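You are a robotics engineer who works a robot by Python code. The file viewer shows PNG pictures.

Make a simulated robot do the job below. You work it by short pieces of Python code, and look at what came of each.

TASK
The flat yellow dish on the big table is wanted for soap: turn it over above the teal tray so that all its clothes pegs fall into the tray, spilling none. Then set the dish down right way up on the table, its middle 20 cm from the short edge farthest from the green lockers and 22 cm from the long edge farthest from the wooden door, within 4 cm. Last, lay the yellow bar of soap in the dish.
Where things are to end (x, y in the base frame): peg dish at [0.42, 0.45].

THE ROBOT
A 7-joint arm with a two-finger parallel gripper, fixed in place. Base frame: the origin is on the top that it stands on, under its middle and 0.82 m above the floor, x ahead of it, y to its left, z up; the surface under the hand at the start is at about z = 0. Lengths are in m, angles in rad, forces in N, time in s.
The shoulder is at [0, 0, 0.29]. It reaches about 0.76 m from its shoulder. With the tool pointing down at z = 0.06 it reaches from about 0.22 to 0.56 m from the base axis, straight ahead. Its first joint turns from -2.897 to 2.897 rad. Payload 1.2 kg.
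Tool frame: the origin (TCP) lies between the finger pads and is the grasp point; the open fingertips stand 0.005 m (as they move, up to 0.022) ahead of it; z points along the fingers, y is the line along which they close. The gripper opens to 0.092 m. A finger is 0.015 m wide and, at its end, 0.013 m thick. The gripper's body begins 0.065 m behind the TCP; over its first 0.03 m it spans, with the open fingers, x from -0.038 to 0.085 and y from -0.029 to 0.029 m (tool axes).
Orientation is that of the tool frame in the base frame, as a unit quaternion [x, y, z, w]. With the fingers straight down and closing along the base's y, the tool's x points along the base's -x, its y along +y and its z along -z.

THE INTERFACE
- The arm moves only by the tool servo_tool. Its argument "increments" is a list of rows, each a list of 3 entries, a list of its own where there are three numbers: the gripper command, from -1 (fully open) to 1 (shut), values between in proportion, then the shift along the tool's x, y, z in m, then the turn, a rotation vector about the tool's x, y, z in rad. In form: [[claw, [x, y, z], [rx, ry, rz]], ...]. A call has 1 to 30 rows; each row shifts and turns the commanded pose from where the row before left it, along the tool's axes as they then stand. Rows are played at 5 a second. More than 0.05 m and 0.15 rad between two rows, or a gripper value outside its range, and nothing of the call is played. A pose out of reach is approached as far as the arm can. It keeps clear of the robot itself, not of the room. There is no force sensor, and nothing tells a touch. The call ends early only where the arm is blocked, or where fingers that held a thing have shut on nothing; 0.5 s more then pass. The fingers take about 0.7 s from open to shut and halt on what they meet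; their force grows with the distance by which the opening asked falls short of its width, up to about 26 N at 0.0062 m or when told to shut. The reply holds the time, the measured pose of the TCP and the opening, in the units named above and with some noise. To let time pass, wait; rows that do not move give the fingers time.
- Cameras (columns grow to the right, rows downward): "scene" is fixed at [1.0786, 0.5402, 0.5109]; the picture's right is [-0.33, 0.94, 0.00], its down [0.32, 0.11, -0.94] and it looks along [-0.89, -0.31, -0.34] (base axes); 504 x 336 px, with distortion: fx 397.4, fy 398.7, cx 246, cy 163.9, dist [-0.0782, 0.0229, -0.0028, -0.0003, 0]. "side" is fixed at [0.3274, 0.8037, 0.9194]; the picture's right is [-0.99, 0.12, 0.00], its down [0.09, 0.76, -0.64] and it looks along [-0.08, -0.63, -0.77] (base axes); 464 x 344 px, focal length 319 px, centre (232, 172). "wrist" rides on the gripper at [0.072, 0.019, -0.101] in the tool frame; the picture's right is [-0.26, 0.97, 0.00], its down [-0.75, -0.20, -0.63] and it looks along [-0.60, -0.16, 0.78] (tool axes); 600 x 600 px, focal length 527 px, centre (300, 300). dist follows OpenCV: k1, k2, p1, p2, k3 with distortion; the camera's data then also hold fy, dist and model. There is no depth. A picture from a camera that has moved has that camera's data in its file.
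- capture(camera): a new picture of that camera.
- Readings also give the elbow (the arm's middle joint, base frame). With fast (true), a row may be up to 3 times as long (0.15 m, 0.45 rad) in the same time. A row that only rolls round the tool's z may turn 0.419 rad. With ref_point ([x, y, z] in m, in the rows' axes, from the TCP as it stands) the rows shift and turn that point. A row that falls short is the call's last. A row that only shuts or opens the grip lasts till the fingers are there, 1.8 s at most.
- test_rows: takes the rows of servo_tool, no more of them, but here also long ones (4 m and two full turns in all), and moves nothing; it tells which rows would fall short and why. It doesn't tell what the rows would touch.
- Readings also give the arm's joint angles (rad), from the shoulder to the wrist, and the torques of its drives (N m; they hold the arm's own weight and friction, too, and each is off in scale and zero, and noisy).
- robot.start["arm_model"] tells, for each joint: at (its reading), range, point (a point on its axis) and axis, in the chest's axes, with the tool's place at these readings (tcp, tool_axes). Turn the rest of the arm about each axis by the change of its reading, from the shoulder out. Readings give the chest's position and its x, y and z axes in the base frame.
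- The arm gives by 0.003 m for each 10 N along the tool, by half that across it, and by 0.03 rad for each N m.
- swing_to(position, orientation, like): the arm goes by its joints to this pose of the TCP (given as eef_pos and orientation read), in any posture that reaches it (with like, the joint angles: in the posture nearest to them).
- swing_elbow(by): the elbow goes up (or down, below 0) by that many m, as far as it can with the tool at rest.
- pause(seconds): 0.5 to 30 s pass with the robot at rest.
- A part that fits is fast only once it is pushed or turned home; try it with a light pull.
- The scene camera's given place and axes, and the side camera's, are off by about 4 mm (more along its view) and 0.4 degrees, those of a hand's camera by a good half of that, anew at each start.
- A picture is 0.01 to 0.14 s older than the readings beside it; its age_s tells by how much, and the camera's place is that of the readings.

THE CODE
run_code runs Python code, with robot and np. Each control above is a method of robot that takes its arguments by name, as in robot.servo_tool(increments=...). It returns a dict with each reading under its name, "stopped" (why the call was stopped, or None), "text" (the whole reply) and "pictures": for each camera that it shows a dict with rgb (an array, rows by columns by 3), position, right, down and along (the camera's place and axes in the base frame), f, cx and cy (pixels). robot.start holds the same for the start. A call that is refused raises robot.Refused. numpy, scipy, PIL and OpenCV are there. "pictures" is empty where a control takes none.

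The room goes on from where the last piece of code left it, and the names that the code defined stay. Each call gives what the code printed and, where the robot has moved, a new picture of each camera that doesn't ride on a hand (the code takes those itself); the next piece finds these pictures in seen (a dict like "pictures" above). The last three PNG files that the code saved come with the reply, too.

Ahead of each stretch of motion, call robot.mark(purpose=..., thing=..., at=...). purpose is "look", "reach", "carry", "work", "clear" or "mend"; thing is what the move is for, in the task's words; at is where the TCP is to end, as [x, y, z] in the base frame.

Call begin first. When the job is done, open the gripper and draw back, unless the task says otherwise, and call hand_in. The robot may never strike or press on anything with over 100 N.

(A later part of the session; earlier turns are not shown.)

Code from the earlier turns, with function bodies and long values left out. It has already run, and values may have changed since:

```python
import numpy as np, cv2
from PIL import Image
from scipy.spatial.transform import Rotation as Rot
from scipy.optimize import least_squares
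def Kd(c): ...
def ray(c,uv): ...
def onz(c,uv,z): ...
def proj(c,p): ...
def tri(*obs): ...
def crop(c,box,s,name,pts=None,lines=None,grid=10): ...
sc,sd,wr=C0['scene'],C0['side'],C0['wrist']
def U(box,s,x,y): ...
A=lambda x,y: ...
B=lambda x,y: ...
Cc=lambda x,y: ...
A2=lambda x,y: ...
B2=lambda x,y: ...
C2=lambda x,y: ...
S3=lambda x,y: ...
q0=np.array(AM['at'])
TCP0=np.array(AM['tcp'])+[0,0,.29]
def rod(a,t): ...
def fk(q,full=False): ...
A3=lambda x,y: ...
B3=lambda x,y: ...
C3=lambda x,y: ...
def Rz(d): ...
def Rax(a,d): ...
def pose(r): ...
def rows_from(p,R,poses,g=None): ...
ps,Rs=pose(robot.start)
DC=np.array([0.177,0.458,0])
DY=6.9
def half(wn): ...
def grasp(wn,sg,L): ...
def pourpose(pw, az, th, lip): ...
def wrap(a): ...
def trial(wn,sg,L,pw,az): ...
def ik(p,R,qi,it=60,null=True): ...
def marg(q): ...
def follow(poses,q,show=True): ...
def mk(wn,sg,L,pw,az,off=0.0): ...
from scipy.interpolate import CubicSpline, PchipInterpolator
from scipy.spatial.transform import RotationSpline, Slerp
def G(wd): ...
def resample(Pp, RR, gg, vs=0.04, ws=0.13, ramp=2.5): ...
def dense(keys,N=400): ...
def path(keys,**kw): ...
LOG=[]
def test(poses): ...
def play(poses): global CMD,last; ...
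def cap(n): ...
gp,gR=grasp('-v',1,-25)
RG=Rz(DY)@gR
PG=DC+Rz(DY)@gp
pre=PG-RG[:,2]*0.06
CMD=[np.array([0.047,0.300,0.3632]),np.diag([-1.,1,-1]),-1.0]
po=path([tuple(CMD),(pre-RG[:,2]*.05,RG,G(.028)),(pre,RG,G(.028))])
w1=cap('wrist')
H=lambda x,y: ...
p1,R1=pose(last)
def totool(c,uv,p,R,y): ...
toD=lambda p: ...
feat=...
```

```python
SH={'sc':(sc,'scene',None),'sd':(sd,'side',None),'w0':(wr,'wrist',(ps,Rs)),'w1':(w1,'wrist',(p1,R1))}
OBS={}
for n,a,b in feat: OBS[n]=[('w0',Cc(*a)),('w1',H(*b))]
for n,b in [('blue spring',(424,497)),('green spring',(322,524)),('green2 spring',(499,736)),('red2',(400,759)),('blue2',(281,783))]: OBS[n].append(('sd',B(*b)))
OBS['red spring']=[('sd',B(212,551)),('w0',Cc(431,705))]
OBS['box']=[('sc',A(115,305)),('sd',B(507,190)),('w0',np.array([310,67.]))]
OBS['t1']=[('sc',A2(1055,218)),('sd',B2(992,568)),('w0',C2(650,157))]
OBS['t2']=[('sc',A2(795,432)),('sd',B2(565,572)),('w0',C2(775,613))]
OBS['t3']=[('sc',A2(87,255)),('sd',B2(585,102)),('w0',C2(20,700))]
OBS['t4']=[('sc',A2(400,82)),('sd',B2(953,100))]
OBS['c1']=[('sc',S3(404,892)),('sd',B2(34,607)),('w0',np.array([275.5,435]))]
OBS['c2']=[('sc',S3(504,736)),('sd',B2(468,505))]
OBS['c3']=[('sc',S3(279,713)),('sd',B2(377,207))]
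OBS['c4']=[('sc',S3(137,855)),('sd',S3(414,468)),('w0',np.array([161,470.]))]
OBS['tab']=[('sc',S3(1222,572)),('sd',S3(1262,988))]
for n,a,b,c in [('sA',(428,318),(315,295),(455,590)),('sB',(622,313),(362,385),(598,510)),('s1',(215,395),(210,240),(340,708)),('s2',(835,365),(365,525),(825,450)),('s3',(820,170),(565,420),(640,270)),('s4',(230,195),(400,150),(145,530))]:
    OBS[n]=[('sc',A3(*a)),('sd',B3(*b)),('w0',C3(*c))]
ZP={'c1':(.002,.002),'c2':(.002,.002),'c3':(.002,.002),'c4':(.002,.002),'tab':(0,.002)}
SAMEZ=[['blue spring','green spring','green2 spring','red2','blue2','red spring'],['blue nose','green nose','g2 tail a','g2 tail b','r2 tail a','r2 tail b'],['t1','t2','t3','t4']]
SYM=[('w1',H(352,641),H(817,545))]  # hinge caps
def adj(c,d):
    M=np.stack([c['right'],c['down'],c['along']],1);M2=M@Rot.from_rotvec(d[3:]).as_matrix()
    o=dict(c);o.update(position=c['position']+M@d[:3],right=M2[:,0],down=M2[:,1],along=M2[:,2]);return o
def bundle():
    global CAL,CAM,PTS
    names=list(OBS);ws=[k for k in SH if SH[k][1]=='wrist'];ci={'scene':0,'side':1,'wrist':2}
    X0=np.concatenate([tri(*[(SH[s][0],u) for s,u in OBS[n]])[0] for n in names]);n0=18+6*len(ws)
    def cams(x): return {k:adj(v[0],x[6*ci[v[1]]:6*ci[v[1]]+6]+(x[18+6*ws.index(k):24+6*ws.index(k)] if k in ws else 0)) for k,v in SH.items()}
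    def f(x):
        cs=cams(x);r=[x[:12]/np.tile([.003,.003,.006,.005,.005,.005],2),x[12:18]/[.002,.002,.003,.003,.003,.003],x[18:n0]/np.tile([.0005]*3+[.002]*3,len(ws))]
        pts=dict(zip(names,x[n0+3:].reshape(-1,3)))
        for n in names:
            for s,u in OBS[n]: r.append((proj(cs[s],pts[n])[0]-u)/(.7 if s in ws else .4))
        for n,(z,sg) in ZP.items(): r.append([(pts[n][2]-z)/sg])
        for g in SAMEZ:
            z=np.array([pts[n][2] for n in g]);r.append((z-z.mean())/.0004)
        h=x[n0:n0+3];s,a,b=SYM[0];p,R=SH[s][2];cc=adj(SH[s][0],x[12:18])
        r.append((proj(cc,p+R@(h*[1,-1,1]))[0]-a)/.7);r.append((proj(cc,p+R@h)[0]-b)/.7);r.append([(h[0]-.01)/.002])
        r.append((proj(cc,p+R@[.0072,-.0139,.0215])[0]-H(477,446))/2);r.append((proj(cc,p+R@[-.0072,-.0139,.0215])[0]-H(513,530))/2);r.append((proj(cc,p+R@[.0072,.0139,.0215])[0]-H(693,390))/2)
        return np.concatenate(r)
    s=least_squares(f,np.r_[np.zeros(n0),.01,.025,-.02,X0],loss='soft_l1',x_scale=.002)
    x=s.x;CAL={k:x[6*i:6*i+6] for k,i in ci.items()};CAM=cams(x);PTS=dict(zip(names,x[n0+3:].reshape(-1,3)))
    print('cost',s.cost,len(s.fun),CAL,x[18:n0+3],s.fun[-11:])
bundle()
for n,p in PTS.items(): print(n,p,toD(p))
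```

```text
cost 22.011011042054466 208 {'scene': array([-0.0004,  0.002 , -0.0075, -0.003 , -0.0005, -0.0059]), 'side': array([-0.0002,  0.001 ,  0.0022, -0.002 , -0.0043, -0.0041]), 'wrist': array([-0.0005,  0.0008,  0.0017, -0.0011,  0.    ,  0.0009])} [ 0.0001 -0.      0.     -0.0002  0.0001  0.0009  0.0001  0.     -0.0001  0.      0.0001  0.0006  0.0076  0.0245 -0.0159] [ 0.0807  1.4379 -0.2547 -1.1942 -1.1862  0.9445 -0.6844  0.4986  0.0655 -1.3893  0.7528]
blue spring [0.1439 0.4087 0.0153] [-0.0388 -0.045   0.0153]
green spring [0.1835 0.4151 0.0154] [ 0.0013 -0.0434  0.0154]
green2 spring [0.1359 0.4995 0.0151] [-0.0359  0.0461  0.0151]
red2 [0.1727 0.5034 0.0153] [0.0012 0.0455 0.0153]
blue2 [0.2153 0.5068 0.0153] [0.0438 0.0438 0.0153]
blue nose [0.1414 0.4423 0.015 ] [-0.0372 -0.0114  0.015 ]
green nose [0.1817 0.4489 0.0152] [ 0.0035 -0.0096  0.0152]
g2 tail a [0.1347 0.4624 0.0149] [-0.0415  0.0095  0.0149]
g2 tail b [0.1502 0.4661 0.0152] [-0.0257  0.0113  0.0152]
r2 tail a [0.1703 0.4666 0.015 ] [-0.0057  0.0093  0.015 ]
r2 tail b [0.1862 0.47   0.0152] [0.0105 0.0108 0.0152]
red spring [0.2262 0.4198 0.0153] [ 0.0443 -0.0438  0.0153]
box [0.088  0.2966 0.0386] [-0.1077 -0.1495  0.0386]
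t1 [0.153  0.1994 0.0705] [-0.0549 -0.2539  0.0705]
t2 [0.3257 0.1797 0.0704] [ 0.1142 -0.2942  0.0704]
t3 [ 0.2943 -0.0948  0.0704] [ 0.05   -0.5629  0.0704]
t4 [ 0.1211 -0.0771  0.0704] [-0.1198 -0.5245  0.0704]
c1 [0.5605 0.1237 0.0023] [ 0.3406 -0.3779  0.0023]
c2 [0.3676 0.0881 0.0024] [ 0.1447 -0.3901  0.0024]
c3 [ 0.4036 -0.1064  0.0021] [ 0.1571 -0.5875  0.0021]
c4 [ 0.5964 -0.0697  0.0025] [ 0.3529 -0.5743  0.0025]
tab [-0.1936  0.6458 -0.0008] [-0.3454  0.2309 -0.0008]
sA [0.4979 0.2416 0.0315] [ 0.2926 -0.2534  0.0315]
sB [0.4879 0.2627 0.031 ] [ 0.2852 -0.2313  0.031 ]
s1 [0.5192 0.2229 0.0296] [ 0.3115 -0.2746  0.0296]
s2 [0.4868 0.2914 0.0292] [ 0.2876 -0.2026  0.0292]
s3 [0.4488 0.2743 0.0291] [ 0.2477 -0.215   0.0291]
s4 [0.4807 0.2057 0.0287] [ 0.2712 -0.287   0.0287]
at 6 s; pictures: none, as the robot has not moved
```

```python
Wa=lambda x,y:U((170,0),4,x,y);Wb=lambda x,y:U((0,180),4,x,y)
inner=[('w1',Wa(175,0)),('w1',Wa(350,390)),('w1',Wa(500,735)),('w1',Wa(650,1100)),('w1',Wa(640,1170)),('w1',Wa(590,1189)),('w1',Wa(400,1230)),('w1',Wb(460,638)),('w1',Wb(350,606)),('w1',Wb(0,380)),
('w0',Cc(101,420)),('w0',Cc(165,640)),('w0',Cc(225,835)),('w0',Cc(260,869)),('w0',Cc(400,822)),('w0',Cc(850,668)),('w0',Cc(300,303)),('w0',Cc(620,173)),('w0',Cc(900,57))]
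outer=[('w1',Wa(313,0)),('w1',Wa(460,400)),('w1',Wa(570,705)),('w1',Wa(705,1085)),('w1',Wa(690,1180)),('w1',Wa(500,1234)),('w1',Wb(470,662)),('w1',Wb(300,614)),('w1',Wb(0,432)),
('w0',Cc(255,896)),('w0',Cc(400,848)),('w0',Cc(850,697)),('w0',Cc(130,645)),
('sd',B(265,369)),('sd',B(170,675)),('sd',B(540,590)),('sd',B(460,921)),('sc',A(600,452)),('sc',A(212,525)),('sc',A(970,600))]
def sdf(q,a,b,r):
    d=np.abs(q[:2])-[a-r,b-r];return np.linalg.norm(np.maximum(d,0))+min(max(d),0)-r
def f(x):
    cx,cy,yaw,a,b,r,t,h=x;o=[]
    for L,e in((inner,0),(outer,t)):
        for s,u in L:
            p=onz(CAM[s],u,h);q=Rz(yaw).T@(p-[cx,cy,0]);dist=np.linalg.norm(p-CAM[s]['position'])
            o.append((sdf(q,a,b,r)-e)/(dist/CAM[s]['f']))
    return o
s=least_squares(f,[.177,.458,7,.06,.096,.008,.007,.025],x_scale=[.001,.001,1,.001,.001,.001,.001,.001]);print(s.x,np.round(s.fun,1))
DF=s.x
def rrect(a,b,r,z):
    o=[]
    for k,(sx,sy) in enumerate([(1,1),(-1,1),(-1,-1),(1,-1)]):
        for t in np.linspace(0,90,6)+90*k: o.append([sx*(a-r)+r*np.cos(np.radians(t)),sy*(b-r)+r*np.sin(np.radians(t)),z])
    o.append(o[0]);o=np.array(o)
    return np.concatenate([np.linspace(a_,b_,12,endpoint=False) for a_,b_ in zip(o[:-1],o[1:])]+[o[:1]])
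DC=np.array([DF[0],DF[1],0]);DY=DF[2]
def dishlines(c,Rd):
    a,b,r,t,h=DF[3:];return [c+L@Rd.T for L in(rrect(a,b,r,h),rrect(a+t,b+t,r+t,h),rrect(a+.003,b+.003,r+.003,0))]
for n,p in list(PTS.items())[:12]: print(n,toD(p))
# floor height from the peg tail's lower end
for u,n in [(Wa(285,617),'g2 tail a'),(Wa(128,670),'g2 tail b'),(Wb(458,42),'r2 tail b')]:
    o,r=ray(CAM['w1'],u);t=(PTS[n][:2]-o[:2])@r[:2]/(r[:2]@r[:2]);print('floor',o+r*t)
print('floor/wall',[toD(onz(CAM['w0'],Cc(*u),.004)) for u in [(250,815),(450,745),(880,592)]],toD(onz(CAM['w1'],Wa(520,1085),.004)),toD(onz(CAM['w1'],Wb(470,510),.004)))
crop(CAM['sc'],(270,185,400,265),9,'a.png',lines=dishlines(DC,Rz(DY)))
crop(CAM['w0'],(370,0,600,240),4,'b.png',grid=20,lines=dishlines(DC,Rz(DY)))
```

```text
[0.1799 0.4581 7.268  0.0623 0.0966 0.0099 0.0072 0.0258] [-1.5  0.7  1.7  0.8 -0.2  0.2 -0.  -1.   2.4 -1.  -0.2 -0.  -0.3  0.  -0.6 -0.4 -0.9 -0.9 -0.5 -0.3  0.2  0.1 -0.5  0.6 -0.3  0.5  1.1 -0.9  0.2
 -0.9 -0.3  0.3  0.4  0.2 -0.3  0.5 -0.8 -0.   0.7]
blue spring [-0.0419 -0.0444  0.0153]
green spring [-0.0018 -0.0431  0.0154]
green2 spring [-0.0384  0.0466  0.0151]
red2 [-0.0013  0.0458  0.0153]
blue2 [0.0413 0.0438 0.0153]
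blue nose [-0.0401 -0.0108  0.015 ]
green nose [ 0.0006 -0.0094  0.0152]
g2 tail a [-0.0443  0.01    0.0149]
g2 tail b [-0.0285  0.0117  0.0152]
r2 tail a [-0.0085  0.0097  0.015 ]
r2 tail b [0.0078 0.011  0.0152]
red spring [ 0.0411 -0.0438  0.0153]
floor [0.1344 0.4625 0.0059]
floor [0.1502 0.4661 0.0056]
floor [0.186  0.4701 0.0057]
floor/wall [array([ 0.0597, -0.0884,  0.004 ]), array([ 0.0597, -0.0399,  0.004 ]), array([0.0592, 0.0574, 0.004 ])] [-0.0429  0.1053  0.004 ] [0.0602 0.0996 0.004 ]
at 6 s; pictures: a.png, b.png
```

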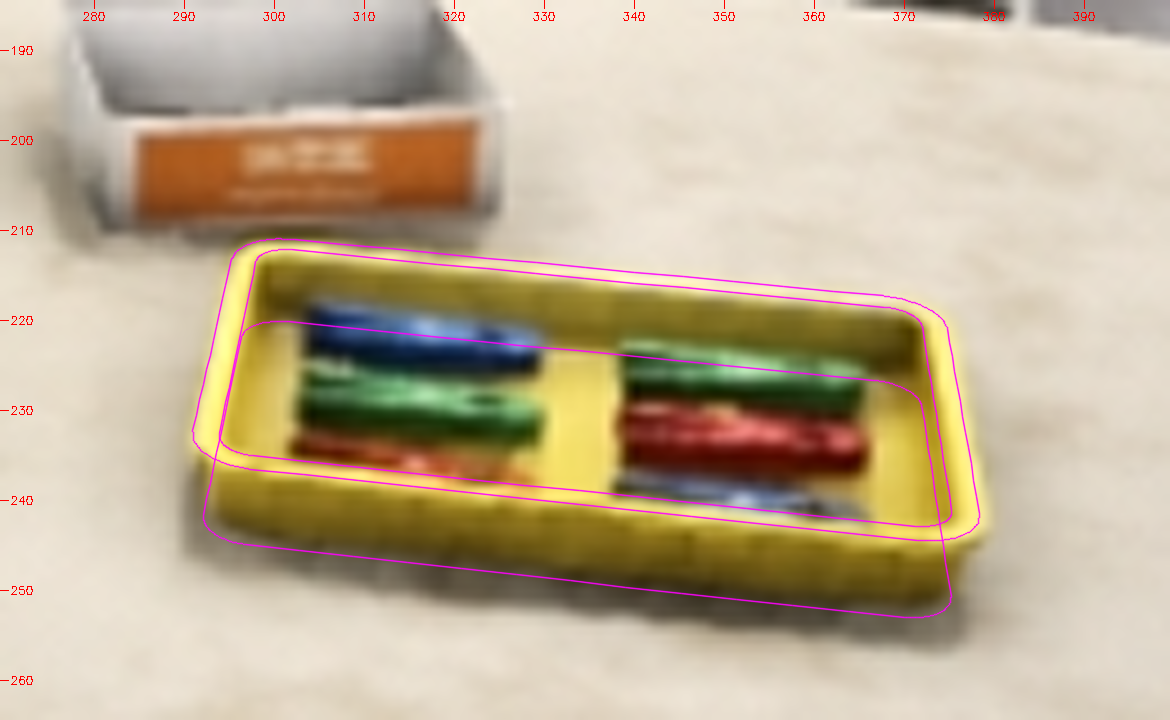

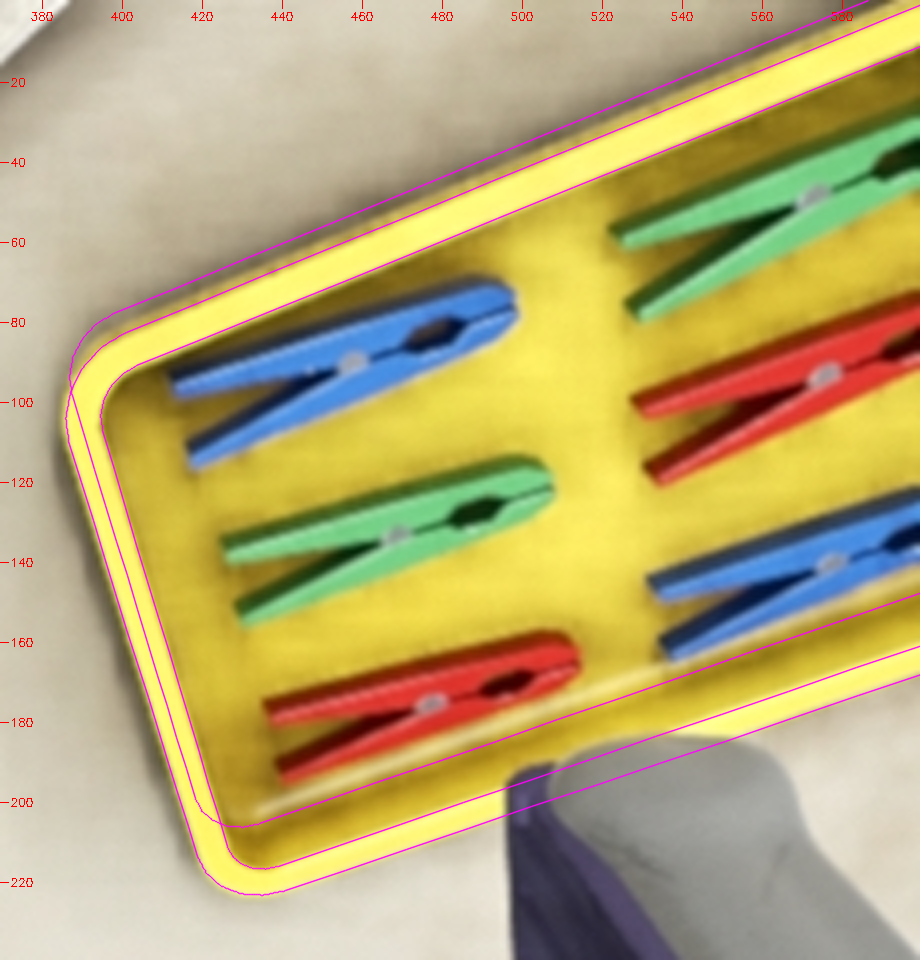

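```python
gp=np.array([-0.0657,-0.008,0.0305])
RG=Rz(DY)@gR;PG=DC+Rz(DY)@gp
po=path([tuple(CMD),(PG-RG[:,2]*.025,RG,G(.019)),(PG,RG,G(.019))],vs=.018)
po.append((PG,RG,1.0))
print(len(po),PG,test(po))
robot.mark(purpose='reach',thing='yellow peg dish',at=PG.tolist())
play(po)
w2=cap('wrist');p2,R2=pose(last)
crop(adj(w2,CAL['wrist']),(0,0,600,600),2,'wrist.png',grid=50,lines=[L[L[:,1]>.42] for L in dishlines(DC,Rz(DY))[:2]])
```

```text
7 [0.1157 0.4418 0.0305] every row is in reach
time_s: 8.6
eef_pos: [0.1156, 0.4424, 0.0312]
orientation: [0.733, -0.644, -0.164, -0.143]
gripper_width: 0.003
joint angles: [-0.649, 1.14, 0.878, 1.815, 0.483, -0.028, -0.815]
joint torques: [-0.28, -7.27, 2.97, -1.41, -0.54, -0.16, -0.03]
elbow: [0.2018, 0.182, 0.3942]
joints allow a turn about the tool's z of: [4.189, -2.443]
chest position: [0.0004, -0.0004, 0.2908]
chest axes: [[1.0, 0.0, 0.0], [0.0, 1.0, 0.0], [0.0, 0.0, 1.0]]
err [-0.0001  0.0006  0.0007] [0.0023 0.0019 0.0026]
at 9 s; pictures: scene, side, wrist.png
```

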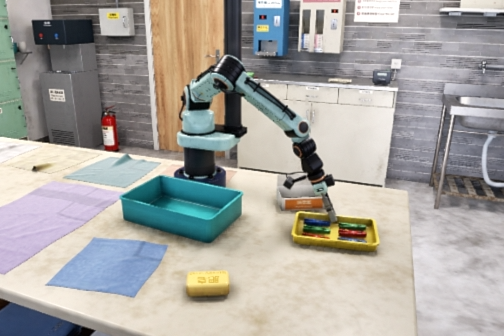

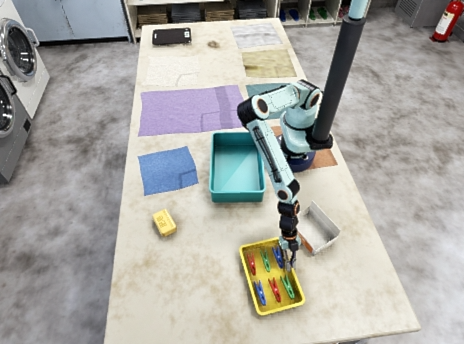

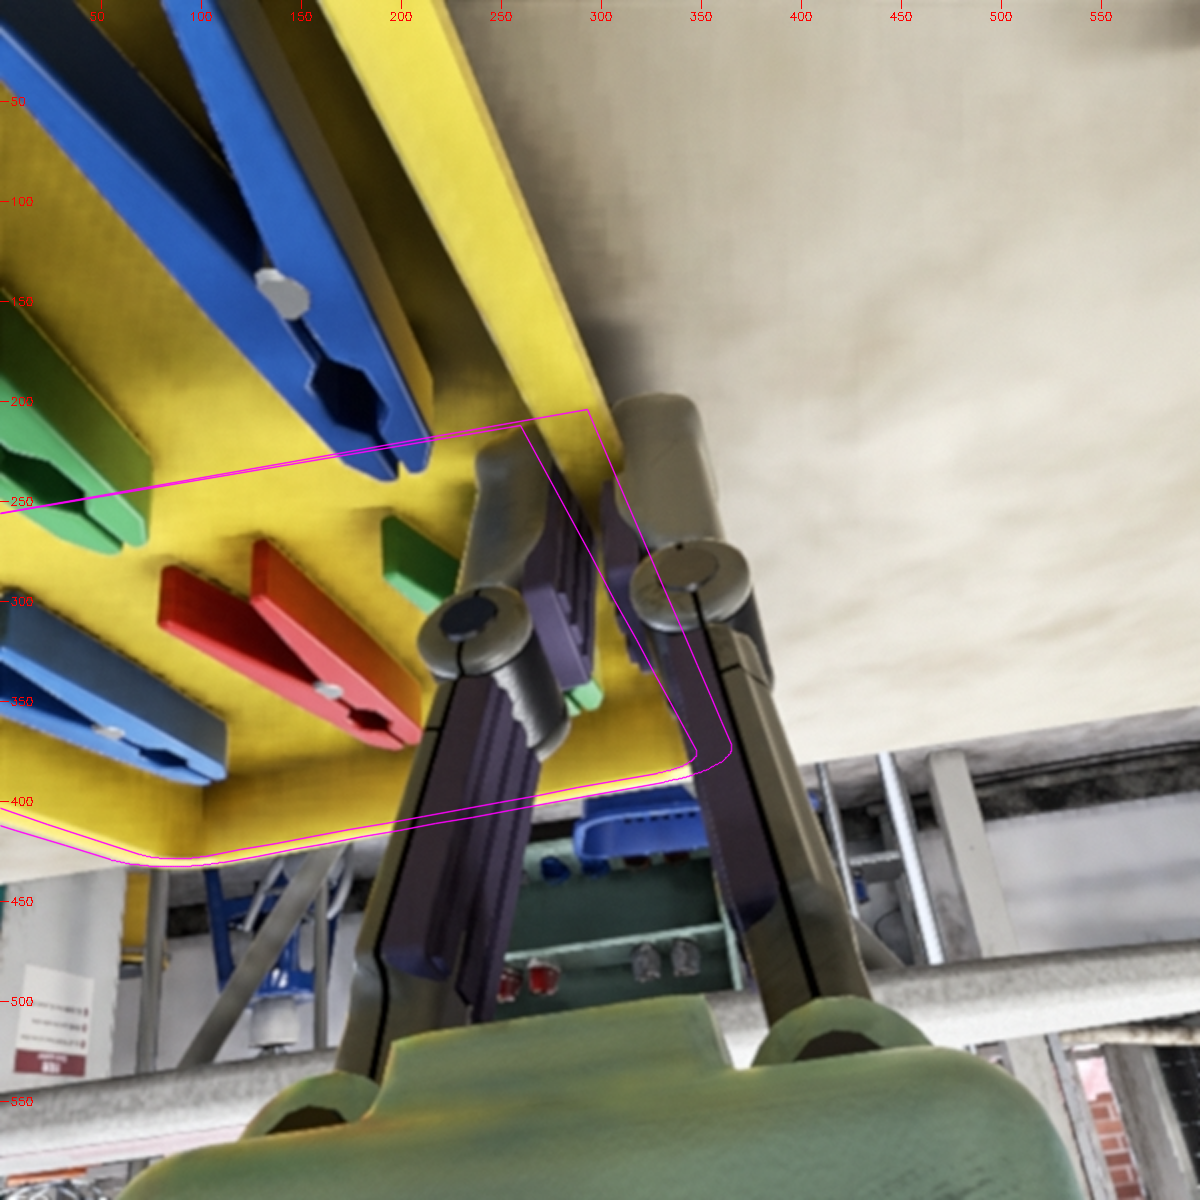

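```python
gp=np.array([-0.0642,-0.008,0.0305])
TC=np.mean([PTS[k] for k in('t1','t2','t3','t4')],0)*[1,1,0];TY=-6.5
LIP=np.array([0.0623,0,0.0258])
def tcp_of(c,Rd): return (c+Rd@gp,Rd@gR,1.0)
def dish_of(p,R): Rd=R@gR.T;return p-Rd@gp,Rd
def pk(th,d,z,e=0,yaw=TY):
    Rd=Rz(yaw)@Rax([0,1,0],th);lip=TC+Rz(TY)@[d,e,z];return tcp_of(lip-Rd@LIP,Rd)
DP=np.concatenate(dishlines(np.zeros(3),np.eye(3))[1:])
TRP=np.concatenate([TC+rrect(.091,.143,.014,z)@Rz(TY).T for z in(.07,.05,.03)])
from scipy.spatial import cKDTree
def dens(L,n=6): return np.concatenate([np.linspace(a,b,n,endpoint=False) for a,b in zip(L[:-1],L[1:])])
TT=cKDTree(dens(TRP))
def clear(poses):
    for t in poses:
        p,R=t[:2];c,Rd=dish_of(p,R);X=c+DP@Rd.T
        axis=p-np.outer(np.linspace(.06,.22,9),R[:,2]);cam=p+R@[.08,.02,-.11]
        print('th %3.0f'%np.degrees(np.arccos(min(1,Rd[2,2]))),'lip',np.round(Rz(TY).T@(c+Rd@LIP-TC),3),'dish-tray %.3f minz %.3f hand %.3f cam %.3f wristz %.3f'%(TT.query(X)[0].min(),X[:,2].min(),TT.query(axis)[0].min(),TT.query(cam)[0],axis[:,2].min()))
carry=[tuple(CMD),(PG+[0.003,-0.003,.04],RG,1.),(np.array([.16,.385,.12]),Rz(4)@gR,1.),(np.array([.215,.24,.158]),Rz(-1)@Rax([0,1,0],3)@gR,1.),(np.array([.215,.135,.162]),Rz(-4)@Rax([0,1,0],11)@gR,1.),pk(24,.078,.108)]
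pour=[carry[-1],pk(45,.04,.085),pk(70,.002,.07),pk(90,-.018,.068),pk(105,-.026,.072),pk(120,-.03,.092),pk(135,-.032,.15),pk(146,-.04,.195)]
qn=np.array(last['joint angles'])
print(test(carry[1:]+pour[1:]));_=follow(carry[1:]+pour[1:],qn)
pc=path(carry,vs=.035);print(len(pc));clear(pc);clear(pour)
```

```text
every row is in reach
1 [-0.61  1.03  0.93  1.85  0.5   0.05 -0.78] m 0.71 j4 e 0.000 el [0.2  0.17 0.42] wr [0.13 0.36 0.25] tcp [0.119 0.439 0.07 ]
2 [-0.36  0.84  1.01  2.03  0.44  0.13 -0.76] m 0.53 j4 e 0.000 el [0.2  0.1  0.47] wr [0.17 0.3  0.3 ] tcp [0.16  0.385 0.12 ]
3 [ 0.3   0.56  1.11  2.33  0.13  0.28 -0.93] m 0.23 j4 e 0.000 el [ 0.17 -0.02  0.53] wr [0.22 0.16 0.34] tcp [0.215 0.24  0.158]
4 [ 0.75  0.47  1.07  2.43 -0.08  0.5  -1.15] m 0.14 j4 e 0.000 el [ 0.12 -0.08  0.54] wr [0.24 0.05 0.34] tcp [0.215 0.135 0.162]
5 [ 1.01  0.47  0.92  2.41 -0.12  0.82 -1.36] m 0.15 j4 e 0.000 el [ 0.1  -0.11  0.54] wr [ 0.25 -0.04  0.33] tcp [0.187 0.048 0.164]
6 [ 0.92  0.67  0.89  2.25 -0.09  1.14 -1.17] m 0.32 j4 e 0.000 el [ 0.14 -0.14  0.51] wr [ 0.29 -0.05  0.3 ] tcp [0.177 0.049 0.178]
7 [ 0.87  1.01  0.91  2.02 -0.07  1.49 -0.87] m 0.52 j6 e 0.000 el [ 0.18 -0.18  0.43] wr [ 0.34 -0.05  0.25] tcp [0.186 0.048 0.19 ]
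8 [ 0.89  1.35  1.04  1.81  0.04  1.73 -0.61] m 0.28 j6 e 0.000 el [ 0.2  -0.21  0.34] wr [ 0.38 -0.06  0.19] tcp [0.209 0.045 0.194]
9 [ 0.88  1.59  1.14  1.65  0.22  1.88 -0.5 ] m 0.13 j6 e 0.000 el [ 0.2  -0.21  0.27] wr [ 0.39 -0.06  0.15] tcp [0.234 0.043 0.193]
10 [ 0.88  1.79  1.27  1.51  0.44  1.98 -0.4 ] m 0.03 j6 e 0.000 el [ 0.2  -0.2   0.22] wr [ 0.4  -0.06  0.11] tcp [0.26  0.04  0.199]
11 [ 0.9   1.96  1.53  1.49  0.88  1.97 -0.41] m 0.04 j6 e 0.000 el [ 0.19 -0.19  0.18] wr [ 0.4  -0.06  0.11] tcp [0.283 0.037 0.236]
12 [ 0.88  2.01  1.63  1.52  1.38  2.   -0.71] m 0.01 j6 e 0.000 el [ 0.19 -0.18  0.17] wr [ 0.38 -0.06  0.11] tcp [0.29  0.036 0.262]
17
th   0 lip [-0.03   0.413  0.036] dish-tray 0.147 minz 0.010 hand 0.208 cam 0.133 wristz 0.095
th   0 lip [-0.028  0.411  0.06 ] dish-tray 0.145 minz 0.034 hand 0.216 cam 0.139 wristz 0.119
th   0 lip [-0.015  0.399  0.087] dish-tray 0.133 minz 0.061 hand 0.215 cam 0.141 wristz 0.146
th   0 lip [0.005 0.377 0.104] dish-tray 0.113 minz 0.078 hand 0.201 cam 0.135 wristz 0.163
th   0 lip [0.025 0.351 0.117] dish-tray 0.092 minz 0.091 hand 0.186 cam 0.132 wristz 0.176
th   0 lip [0.043 0.323 0.128] dish-tray 0.071 minz 0.102 hand 0.173 cam 0.133 wristz 0.187
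th   1 lip [0.061 0.295 0.136] dish-tray 0.056 minz 0.110 hand 0.162 cam 0.138 wristz 0.196
th   1 lip [0.077 0.265 0.142] dish-tray 0.050 minz 0.116 hand 0.153 cam 0.148 wristz 0.204
th   2 lip [0.089 0.234 0.146] dish-tray 0.050 minz 0.120 hand 0.146 cam 0.160 wristz 0.210
th   3 lip [0.096 0.2   0.147] dish-tray 0.051 minz 0.121 hand 0.143 cam 0.165 wristz 0.213
th   5 lip [0.099 0.165 0.144] dish-tray 0.049 minz 0.118 hand 0.146 cam 0.169 wristz 0.214
th   8 lip [0.102 0.131 0.14 ] dish-tray 0.045 minz 0.114 hand 0.154 cam 0.172 wristz 0.215
th  11 lip [0.105 0.097 0.134] dish-tray 0.039 minz 0.108 hand 0.168 cam 0.175 wristz 0.215
th  15 lip [0.103 0.063 0.126] dish-tray 0.031 minz 0.101 hand 0.169 cam 0.177 wristz 0.215
th  19 lip [0.093 0.031 0.118] dish-tray 0.023 minz 0.093 hand 0.167 cam 0.168 wristz 0.215
th  22 lip [0.083 0.009 0.111] dish-tray 0.022 minz 0.086 hand 0.165 cam 0.164 wristz 0.214
th  24 lip [ 0.078 -0.     0.108] dish-tray 0.025 minz 0.083 hand 0.163 cam 0.163 wristz 0.213
th  24 lip [0.078 0.    0.108] dish-tray 0.025 minz 0.083 hand 0.163 cam 0.163 wristz 0.213
th  45 lip [ 0.04  -0.     0.085] dish-tray 0.044 minz 0.065 hand 0.168 cam 0.169 wristz 0.216
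th  70 lip [0.002 0.    0.07 ] dish-tray 0.040 minz 0.058 hand 0.157 cam 0.163 wristz 0.209
th  90 lip [-0.018 -0.     0.068] dish-tray 0.040 minz 0.061 hand 0.125 cam 0.145 wristz 0.194
th 105 lip [-0.026  0.     0.072] dish-tray 0.040 minz 0.065 hand 0.098 cam 0.126 wristz 0.141
th 120 lip [-0.03   0.     0.092] dish-tray 0.048 minz 0.086 hand 0.085 cam 0.114 wristz 0.100
th 135 lip [-0.032 -0.     0.15 ] dish-tray 0.090 minz 0.145 hand 0.096 cam 0.137 wristz 0.095
th 146 lip [-0.04  -0.     0.195] dish-tray 0.129 minz 0.191 hand 0.088 cam 0.151 wristz 0.097
at 9 s; pictures: scene, side
```

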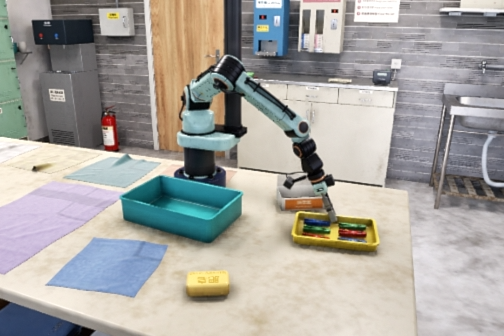

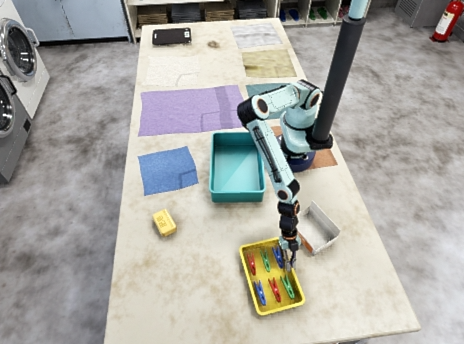

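```python
robot.mark(purpose='carry',thing='yellow peg dish',at=carry[-1][0].tolist())
play(path(carry[:3],vs=.03))
w3=cap('wrist');p3,R3=pose(last)
def front(c,Ls):
    o=[]
    for L in Ls:
        ok=((L-c['position'])@c['along'])>.03
        idx=np.flatnonzero(ok)
        for seg in np.split(idx,np.flatnonzero(np.diff(idx)>1)+1):
            if len(seg)>1:o.append(L[seg])
    return o
def showw(w_,lines,name='wrist.png'):
    c=adj(w_,CAL['wrist']);crop(c,(0,0,600,600),2,name,grid=50,lines=front(c,lines))
showw(w3,dishlines(*dish_of(p3,R3))[:2])
```

```text
time_s: 10.4
eef_pos: [0.1598, 0.3844, 0.1207]
orientation: [0.713, -0.667, -0.159, -0.146]
gripper_width: 0.003
joint angles: [-0.34, 0.857, 1.042, 2.032, 0.469, 0.129, -0.77]
joint torques: [0.3, -7.55, 3.48, -2.52, -0.6, -0.64, -0.04]
elbow: [0.2032, 0.1013, 0.4689]
joints allow a turn about the tool's z of: [4.014, -2.269]
chest position: [0.0004, -0.0004, 0.2908]
chest axes: [[1.0, 0.0, 0.0], [0.0, 1.0, 0.0], [0.0, 0.0, 1.0]]
err [-0.0002 -0.0006  0.0007] [-0.0014  0.0038 -0.0023]
at 10 s; pictures: scene, side, wrist.png
```

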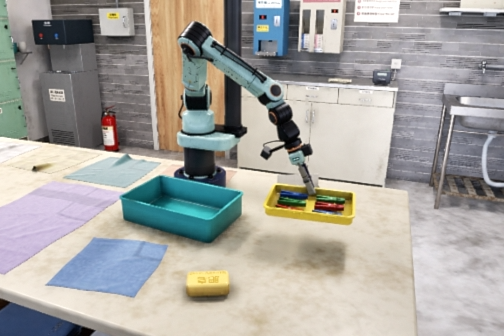

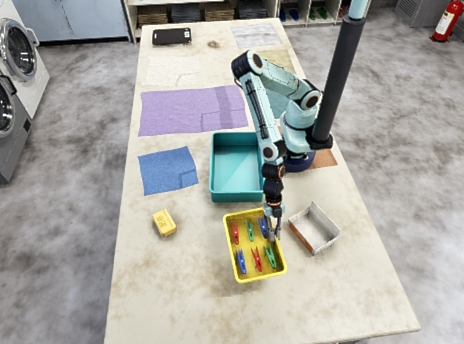

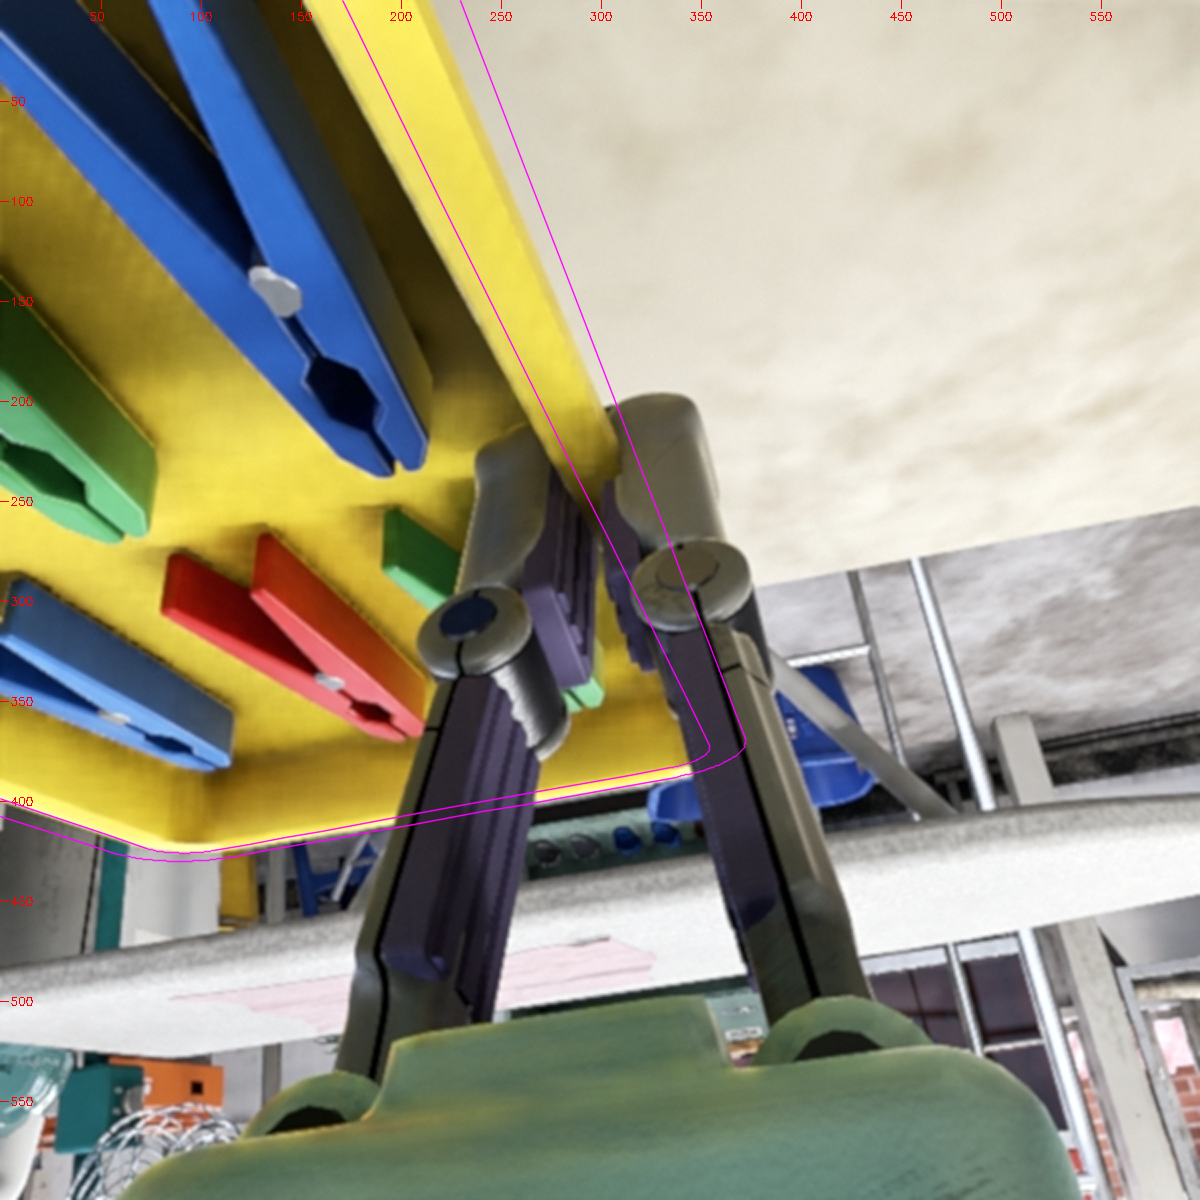

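```python
gp=np.array([-0.0655,-0.008,0.0305])
carry=[tuple(CMD),(np.array([.215,.24,.158]),Rz(-1)@Rax([0,1,0],2)@gR,1.),(np.array([.215,.135,.162]),Rz(-4)@Rax([0,1,0],9)@gR,1.),pk(20,.08,.114)]
pour=[carry[-1],pk(45,.04,.086),pk(70,.002,.072),pk(90,-.018,.07),pk(105,-.026,.075),pk(120,-.03,.104),pk(135,-.032,.165),pk(145,-.038,.205)]
pc=path(carry,vs=.035)
Pp,RR,gg=dense(pour)
th=np.degrees(np.arccos((RR.as_matrix()@gR.T)[:,2,2]))[1:]
pp=resample(Pp,RR,gg,vs=.025,ws=np.interp(th,[20,60,75,120,135],[.11,.11,.068,.068,.09]),ramp=2)
print(len(pc),len(pp),test(pc),test(pc[::3]+pp[1::2]+pp[-1:]))
qs=follow(pc[::3]+pp[::2]+pp[-1:],np.array(last['joint angles']),show=False)
for q in qs:
    pts=fk(q,True)[2];print(np.round(q,2),'fore %.3f'%TT.query(np.linspace(pts[3],pts[4],20))[0].min(),pts[4],pts[5])
```

```text
13 28 every row is in reach every row is in reach
[-0.31  0.84  1.05  2.05  0.46  0.13 -0.78] fore 0.285 [0.1671 0.2664 0.3473] [0.1705 0.2939 0.301 ]
[ 0.05  0.68  1.11  2.22  0.31  0.21 -0.85] fore 0.301 [0.1999 0.1885 0.371 ] [0.2073 0.2176 0.3261]
[ 0.5   0.53  1.17  2.41  0.09  0.3  -0.99] fore 0.320 [0.2114 0.0917 0.3812] [0.2231 0.1209 0.3373]
[ 0.91  0.47  1.11  2.45 -0.07  0.54 -1.23] fore 0.320 [ 0.2202 -0.0047  0.3785] [0.2405 0.0214 0.3359]
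[ 1.1   0.45  1.02  2.47 -0.1   0.74 -1.39] fore 0.304 [ 0.2105 -0.0609  0.3726] [ 0.2354 -0.041   0.3291]
[ 1.08  0.47  1.01  2.45 -0.09  0.79 -1.37] fore 0.303 [ 0.2157 -0.0618  0.3714] [ 0.2409 -0.0416  0.3282]
[ 1.02  0.58  0.98  2.35 -0.06  0.99 -1.27] fore 0.293 [ 0.2414 -0.0664  0.3613] [ 0.2675 -0.0446  0.3194]
[ 0.95  0.71  0.95  2.24 -0.04  1.17 -1.16] fore 0.274 [ 0.2687 -0.0717  0.3429] [ 0.2952 -0.0478  0.3024]
[ 0.91  0.86  0.93  2.12 -0.03  1.35 -1.03] fore 0.248 [ 0.2949 -0.0775  0.3179] [ 0.322  -0.0508  0.2796]
[ 0.89  1.02  0.95  2.02 -0.01  1.49 -0.89] fore 0.221 [ 0.3146 -0.0824  0.2902] [ 0.3422 -0.0531  0.2542]
[ 0.89  1.15  0.98  1.94  0.02  1.59 -0.79] fore 0.199 [ 0.3284 -0.0856  0.2665] [ 0.3566 -0.0548  0.2323]
[ 0.89  1.28  1.03  1.86  0.07  1.69 -0.7 ] fore 0.178 [ 0.3412 -0.0877  0.2431] [ 0.3703 -0.0563  0.2102]
[ 0.89  1.41  1.08  1.78  0.14  1.77 -0.62] fore 0.158 [ 0.3521 -0.0888  0.2192] [ 0.3816 -0.0576  0.1865]
[ 0.89  1.53  1.13  1.69  0.22  1.85 -0.56] fore 0.141 [ 0.362  -0.0892  0.1959] [ 0.3915 -0.0588  0.1624]
[ 0.88  1.64  1.18  1.61  0.32  1.91 -0.5 ] fore 0.126 [ 0.3698 -0.0892  0.1756] [ 0.3986 -0.0596  0.1409]
[ 0.89  1.75  1.28  1.55  0.44  1.96 -0.44] fore 0.117 [ 0.3756 -0.0895  0.1636] [ 0.403  -0.0601  0.1277]
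[ 0.9   1.85  1.4   1.52  0.61  1.97 -0.39] fore 0.110 [ 0.3796 -0.0902  0.1587] [ 0.4042 -0.0602  0.1212]
[ 0.9   1.95  1.57  1.5   0.92  1.95 -0.41] fore 0.109 [ 0.3839 -0.0911  0.1665] [ 0.4009 -0.0598  0.1259]
[ 0.87  2.01  1.69  1.51  1.35  1.96 -0.65] fore 0.108 [ 0.387  -0.0857  0.1748] [ 0.3874 -0.0583  0.1283]
[ 0.87  1.94  1.61  1.52  1.41  2.05 -0.78] fore 0.116 [ 0.3875 -0.0789  0.1784] [ 0.3834 -0.0578  0.1289]
at 10 s; pictures: scene, side
```

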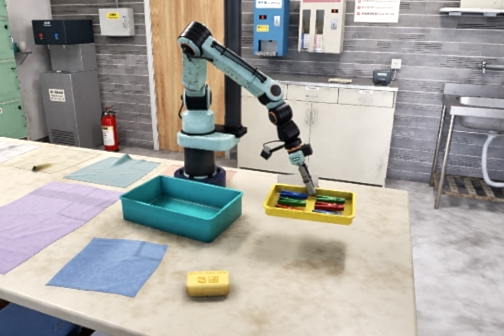

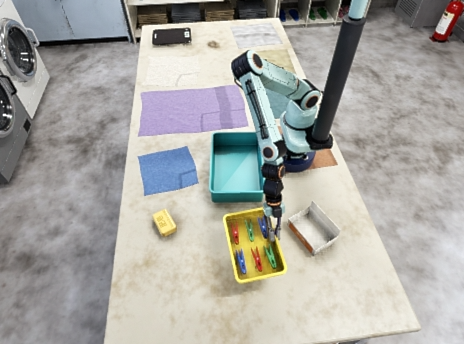

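```python
robot.mark(purpose='carry',thing='yellow peg dish',at=carry[-1][0].tolist())
play(pc)
print(test(pp))
p4,R4=pose(last)
tl=[TC+rrect(.091,.143,.014,.0704)@Rz(TY).T]
def showf(lines,b1=(90,100,330,280),b2=(150,90,330,230)):
    crop(adj(cap('scene'),CAL['scene']),b1,5,'a.png',lines=lines,grid=20)
    crop(adj(cap('side'),CAL['side']),b2,6,'b.png',lines=lines,grid=20)
showf(tl+dishlines(*dish_of(p4,R4))[1:2])
```

```text
time_s: 13.5
eef_pos: [0.1838, 0.0477, 0.1629]
orientation: [-0.613, 0.741, 0.271, 0.047]
gripper_width: 0.003
joint angles: [1.091, 0.442, 0.995, 2.468, -0.119, 0.747, -1.395]
joint torques: [-0.41, -3.78, 1.08, -2.13, -0.71, 0.27, -0.08]
elbow: [0.0851, -0.1117, 0.5499]
joints allow a turn about the tool's z of: [4.363, -1.571]
chest position: [0.0004, -0.0004, 0.2908]
chest axes: [[1.0, 0.0, 0.0], [0.0, 1.0, 0.0], [0.0, 0.0, 1.0]]
err [-0.0006 -0.0005  0.0008] [0.0055 0.0013 0.0026]
every row is in reach
at 13 s; pictures: scene, side, a.png, b.png
```

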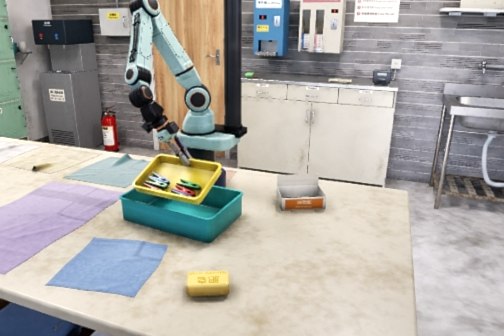

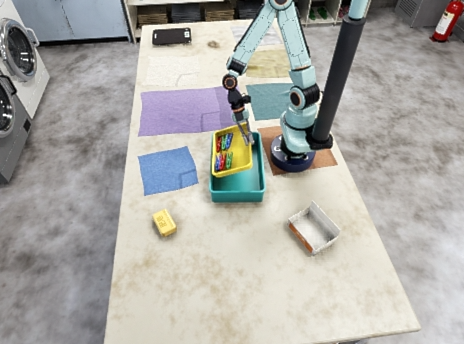

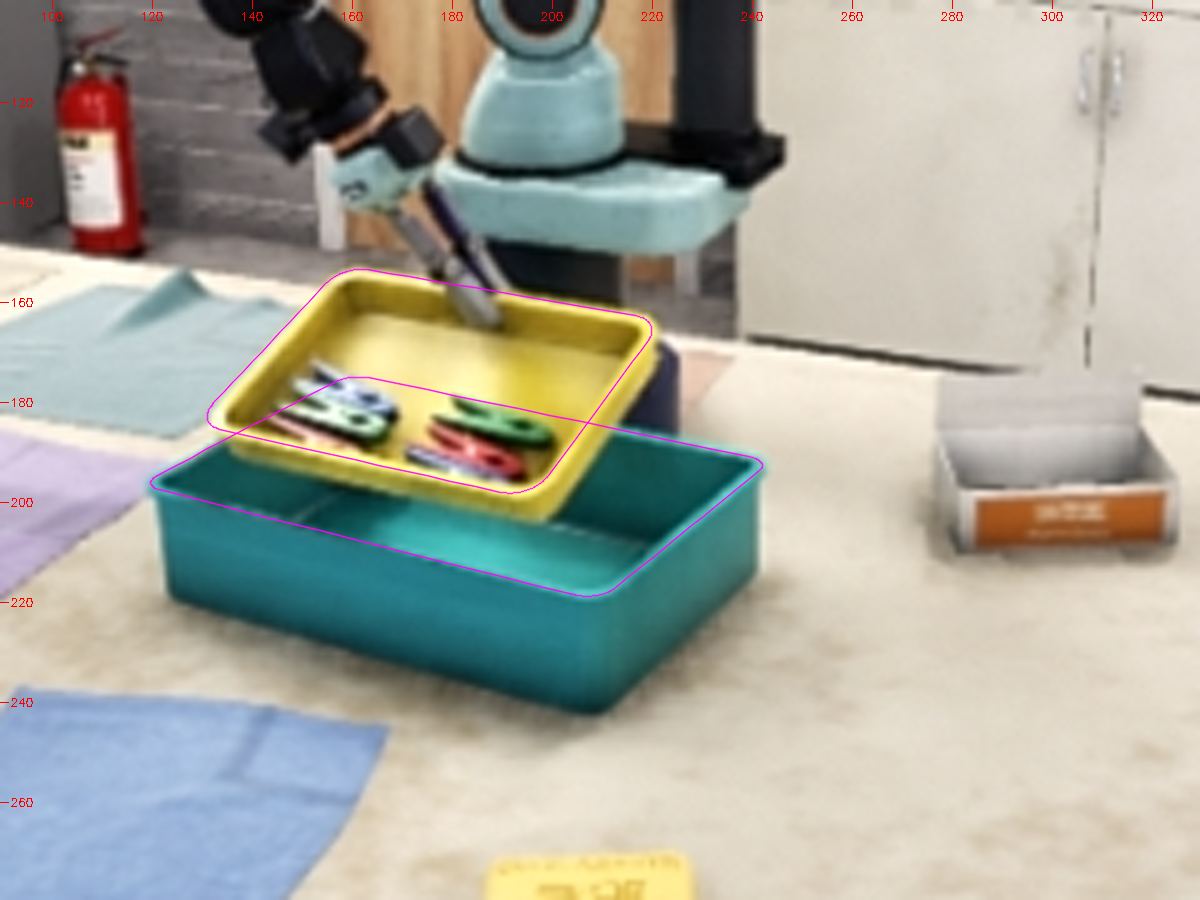

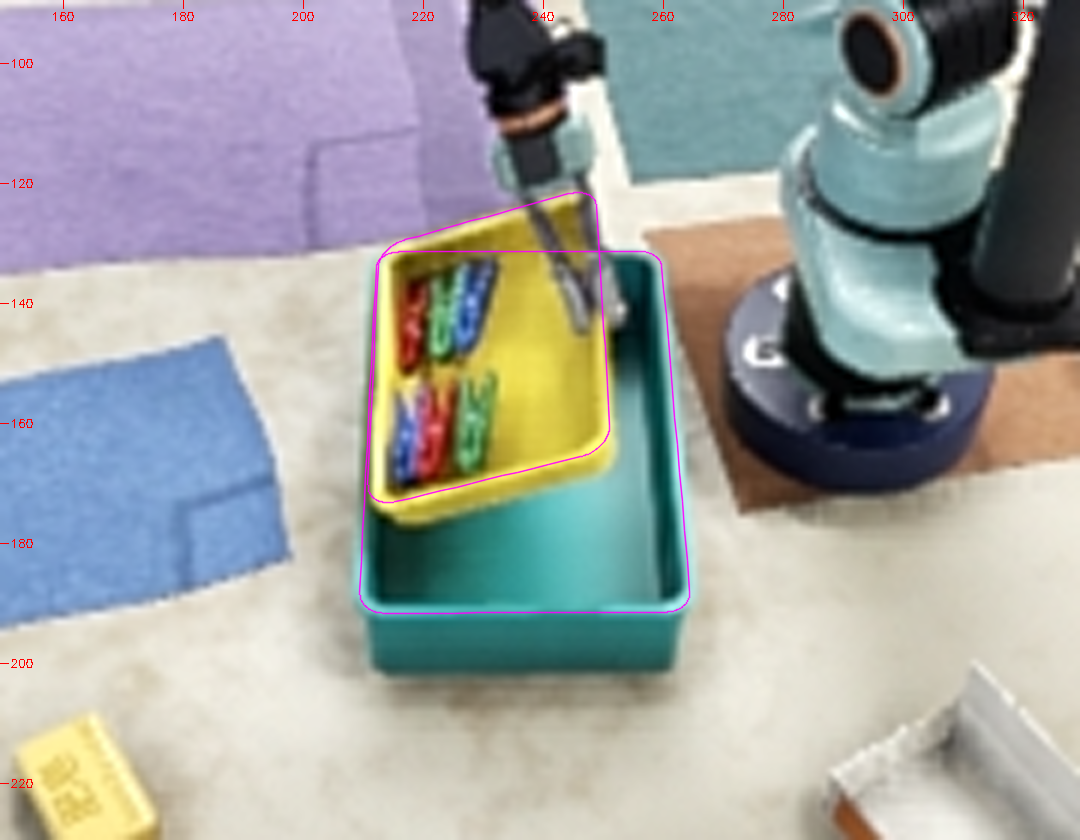

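```python
robot.mark(purpose='work',thing='yellow peg dish, turned over above the teal tray',at=pp[-1][0].tolist())
play(pp)
p5,R5=pose(last)
showf(None)
w5=cap('wrist');showw(w5,dishlines(*dish_of(p5,R5))[:2])
```

```text
time_s: 20.0
eef_pos: [0.2921, 0.0363, 0.2745]
orientation: [-0.041, 0.356, 0.739, -0.571]
gripper_width: 0.003
joint angles: [0.867, 2.061, 1.765, 1.51, 1.464, 1.923, -0.675]
joint torques: [-0.21, -6.61, 3.75, 1.41, -0.01, 0.97, 0.09]
elbow: [0.19, -0.1782, 0.1592]
joints allow a turn about the tool's z of: [3.665, -2.269]
chest position: [0.0004, -0.0004, 0.2908]
chest axes: [[1.0, 0.0, 0.0], [0.0, 1.0, 0.0], [0.0, 0.0, 1.0]]
err [0.0005 0.0003 0.    ] [ 0.0009  0.001  -0.0021]
at 20 s; pictures: scene, side, a.png, b.png, wrist.png
```

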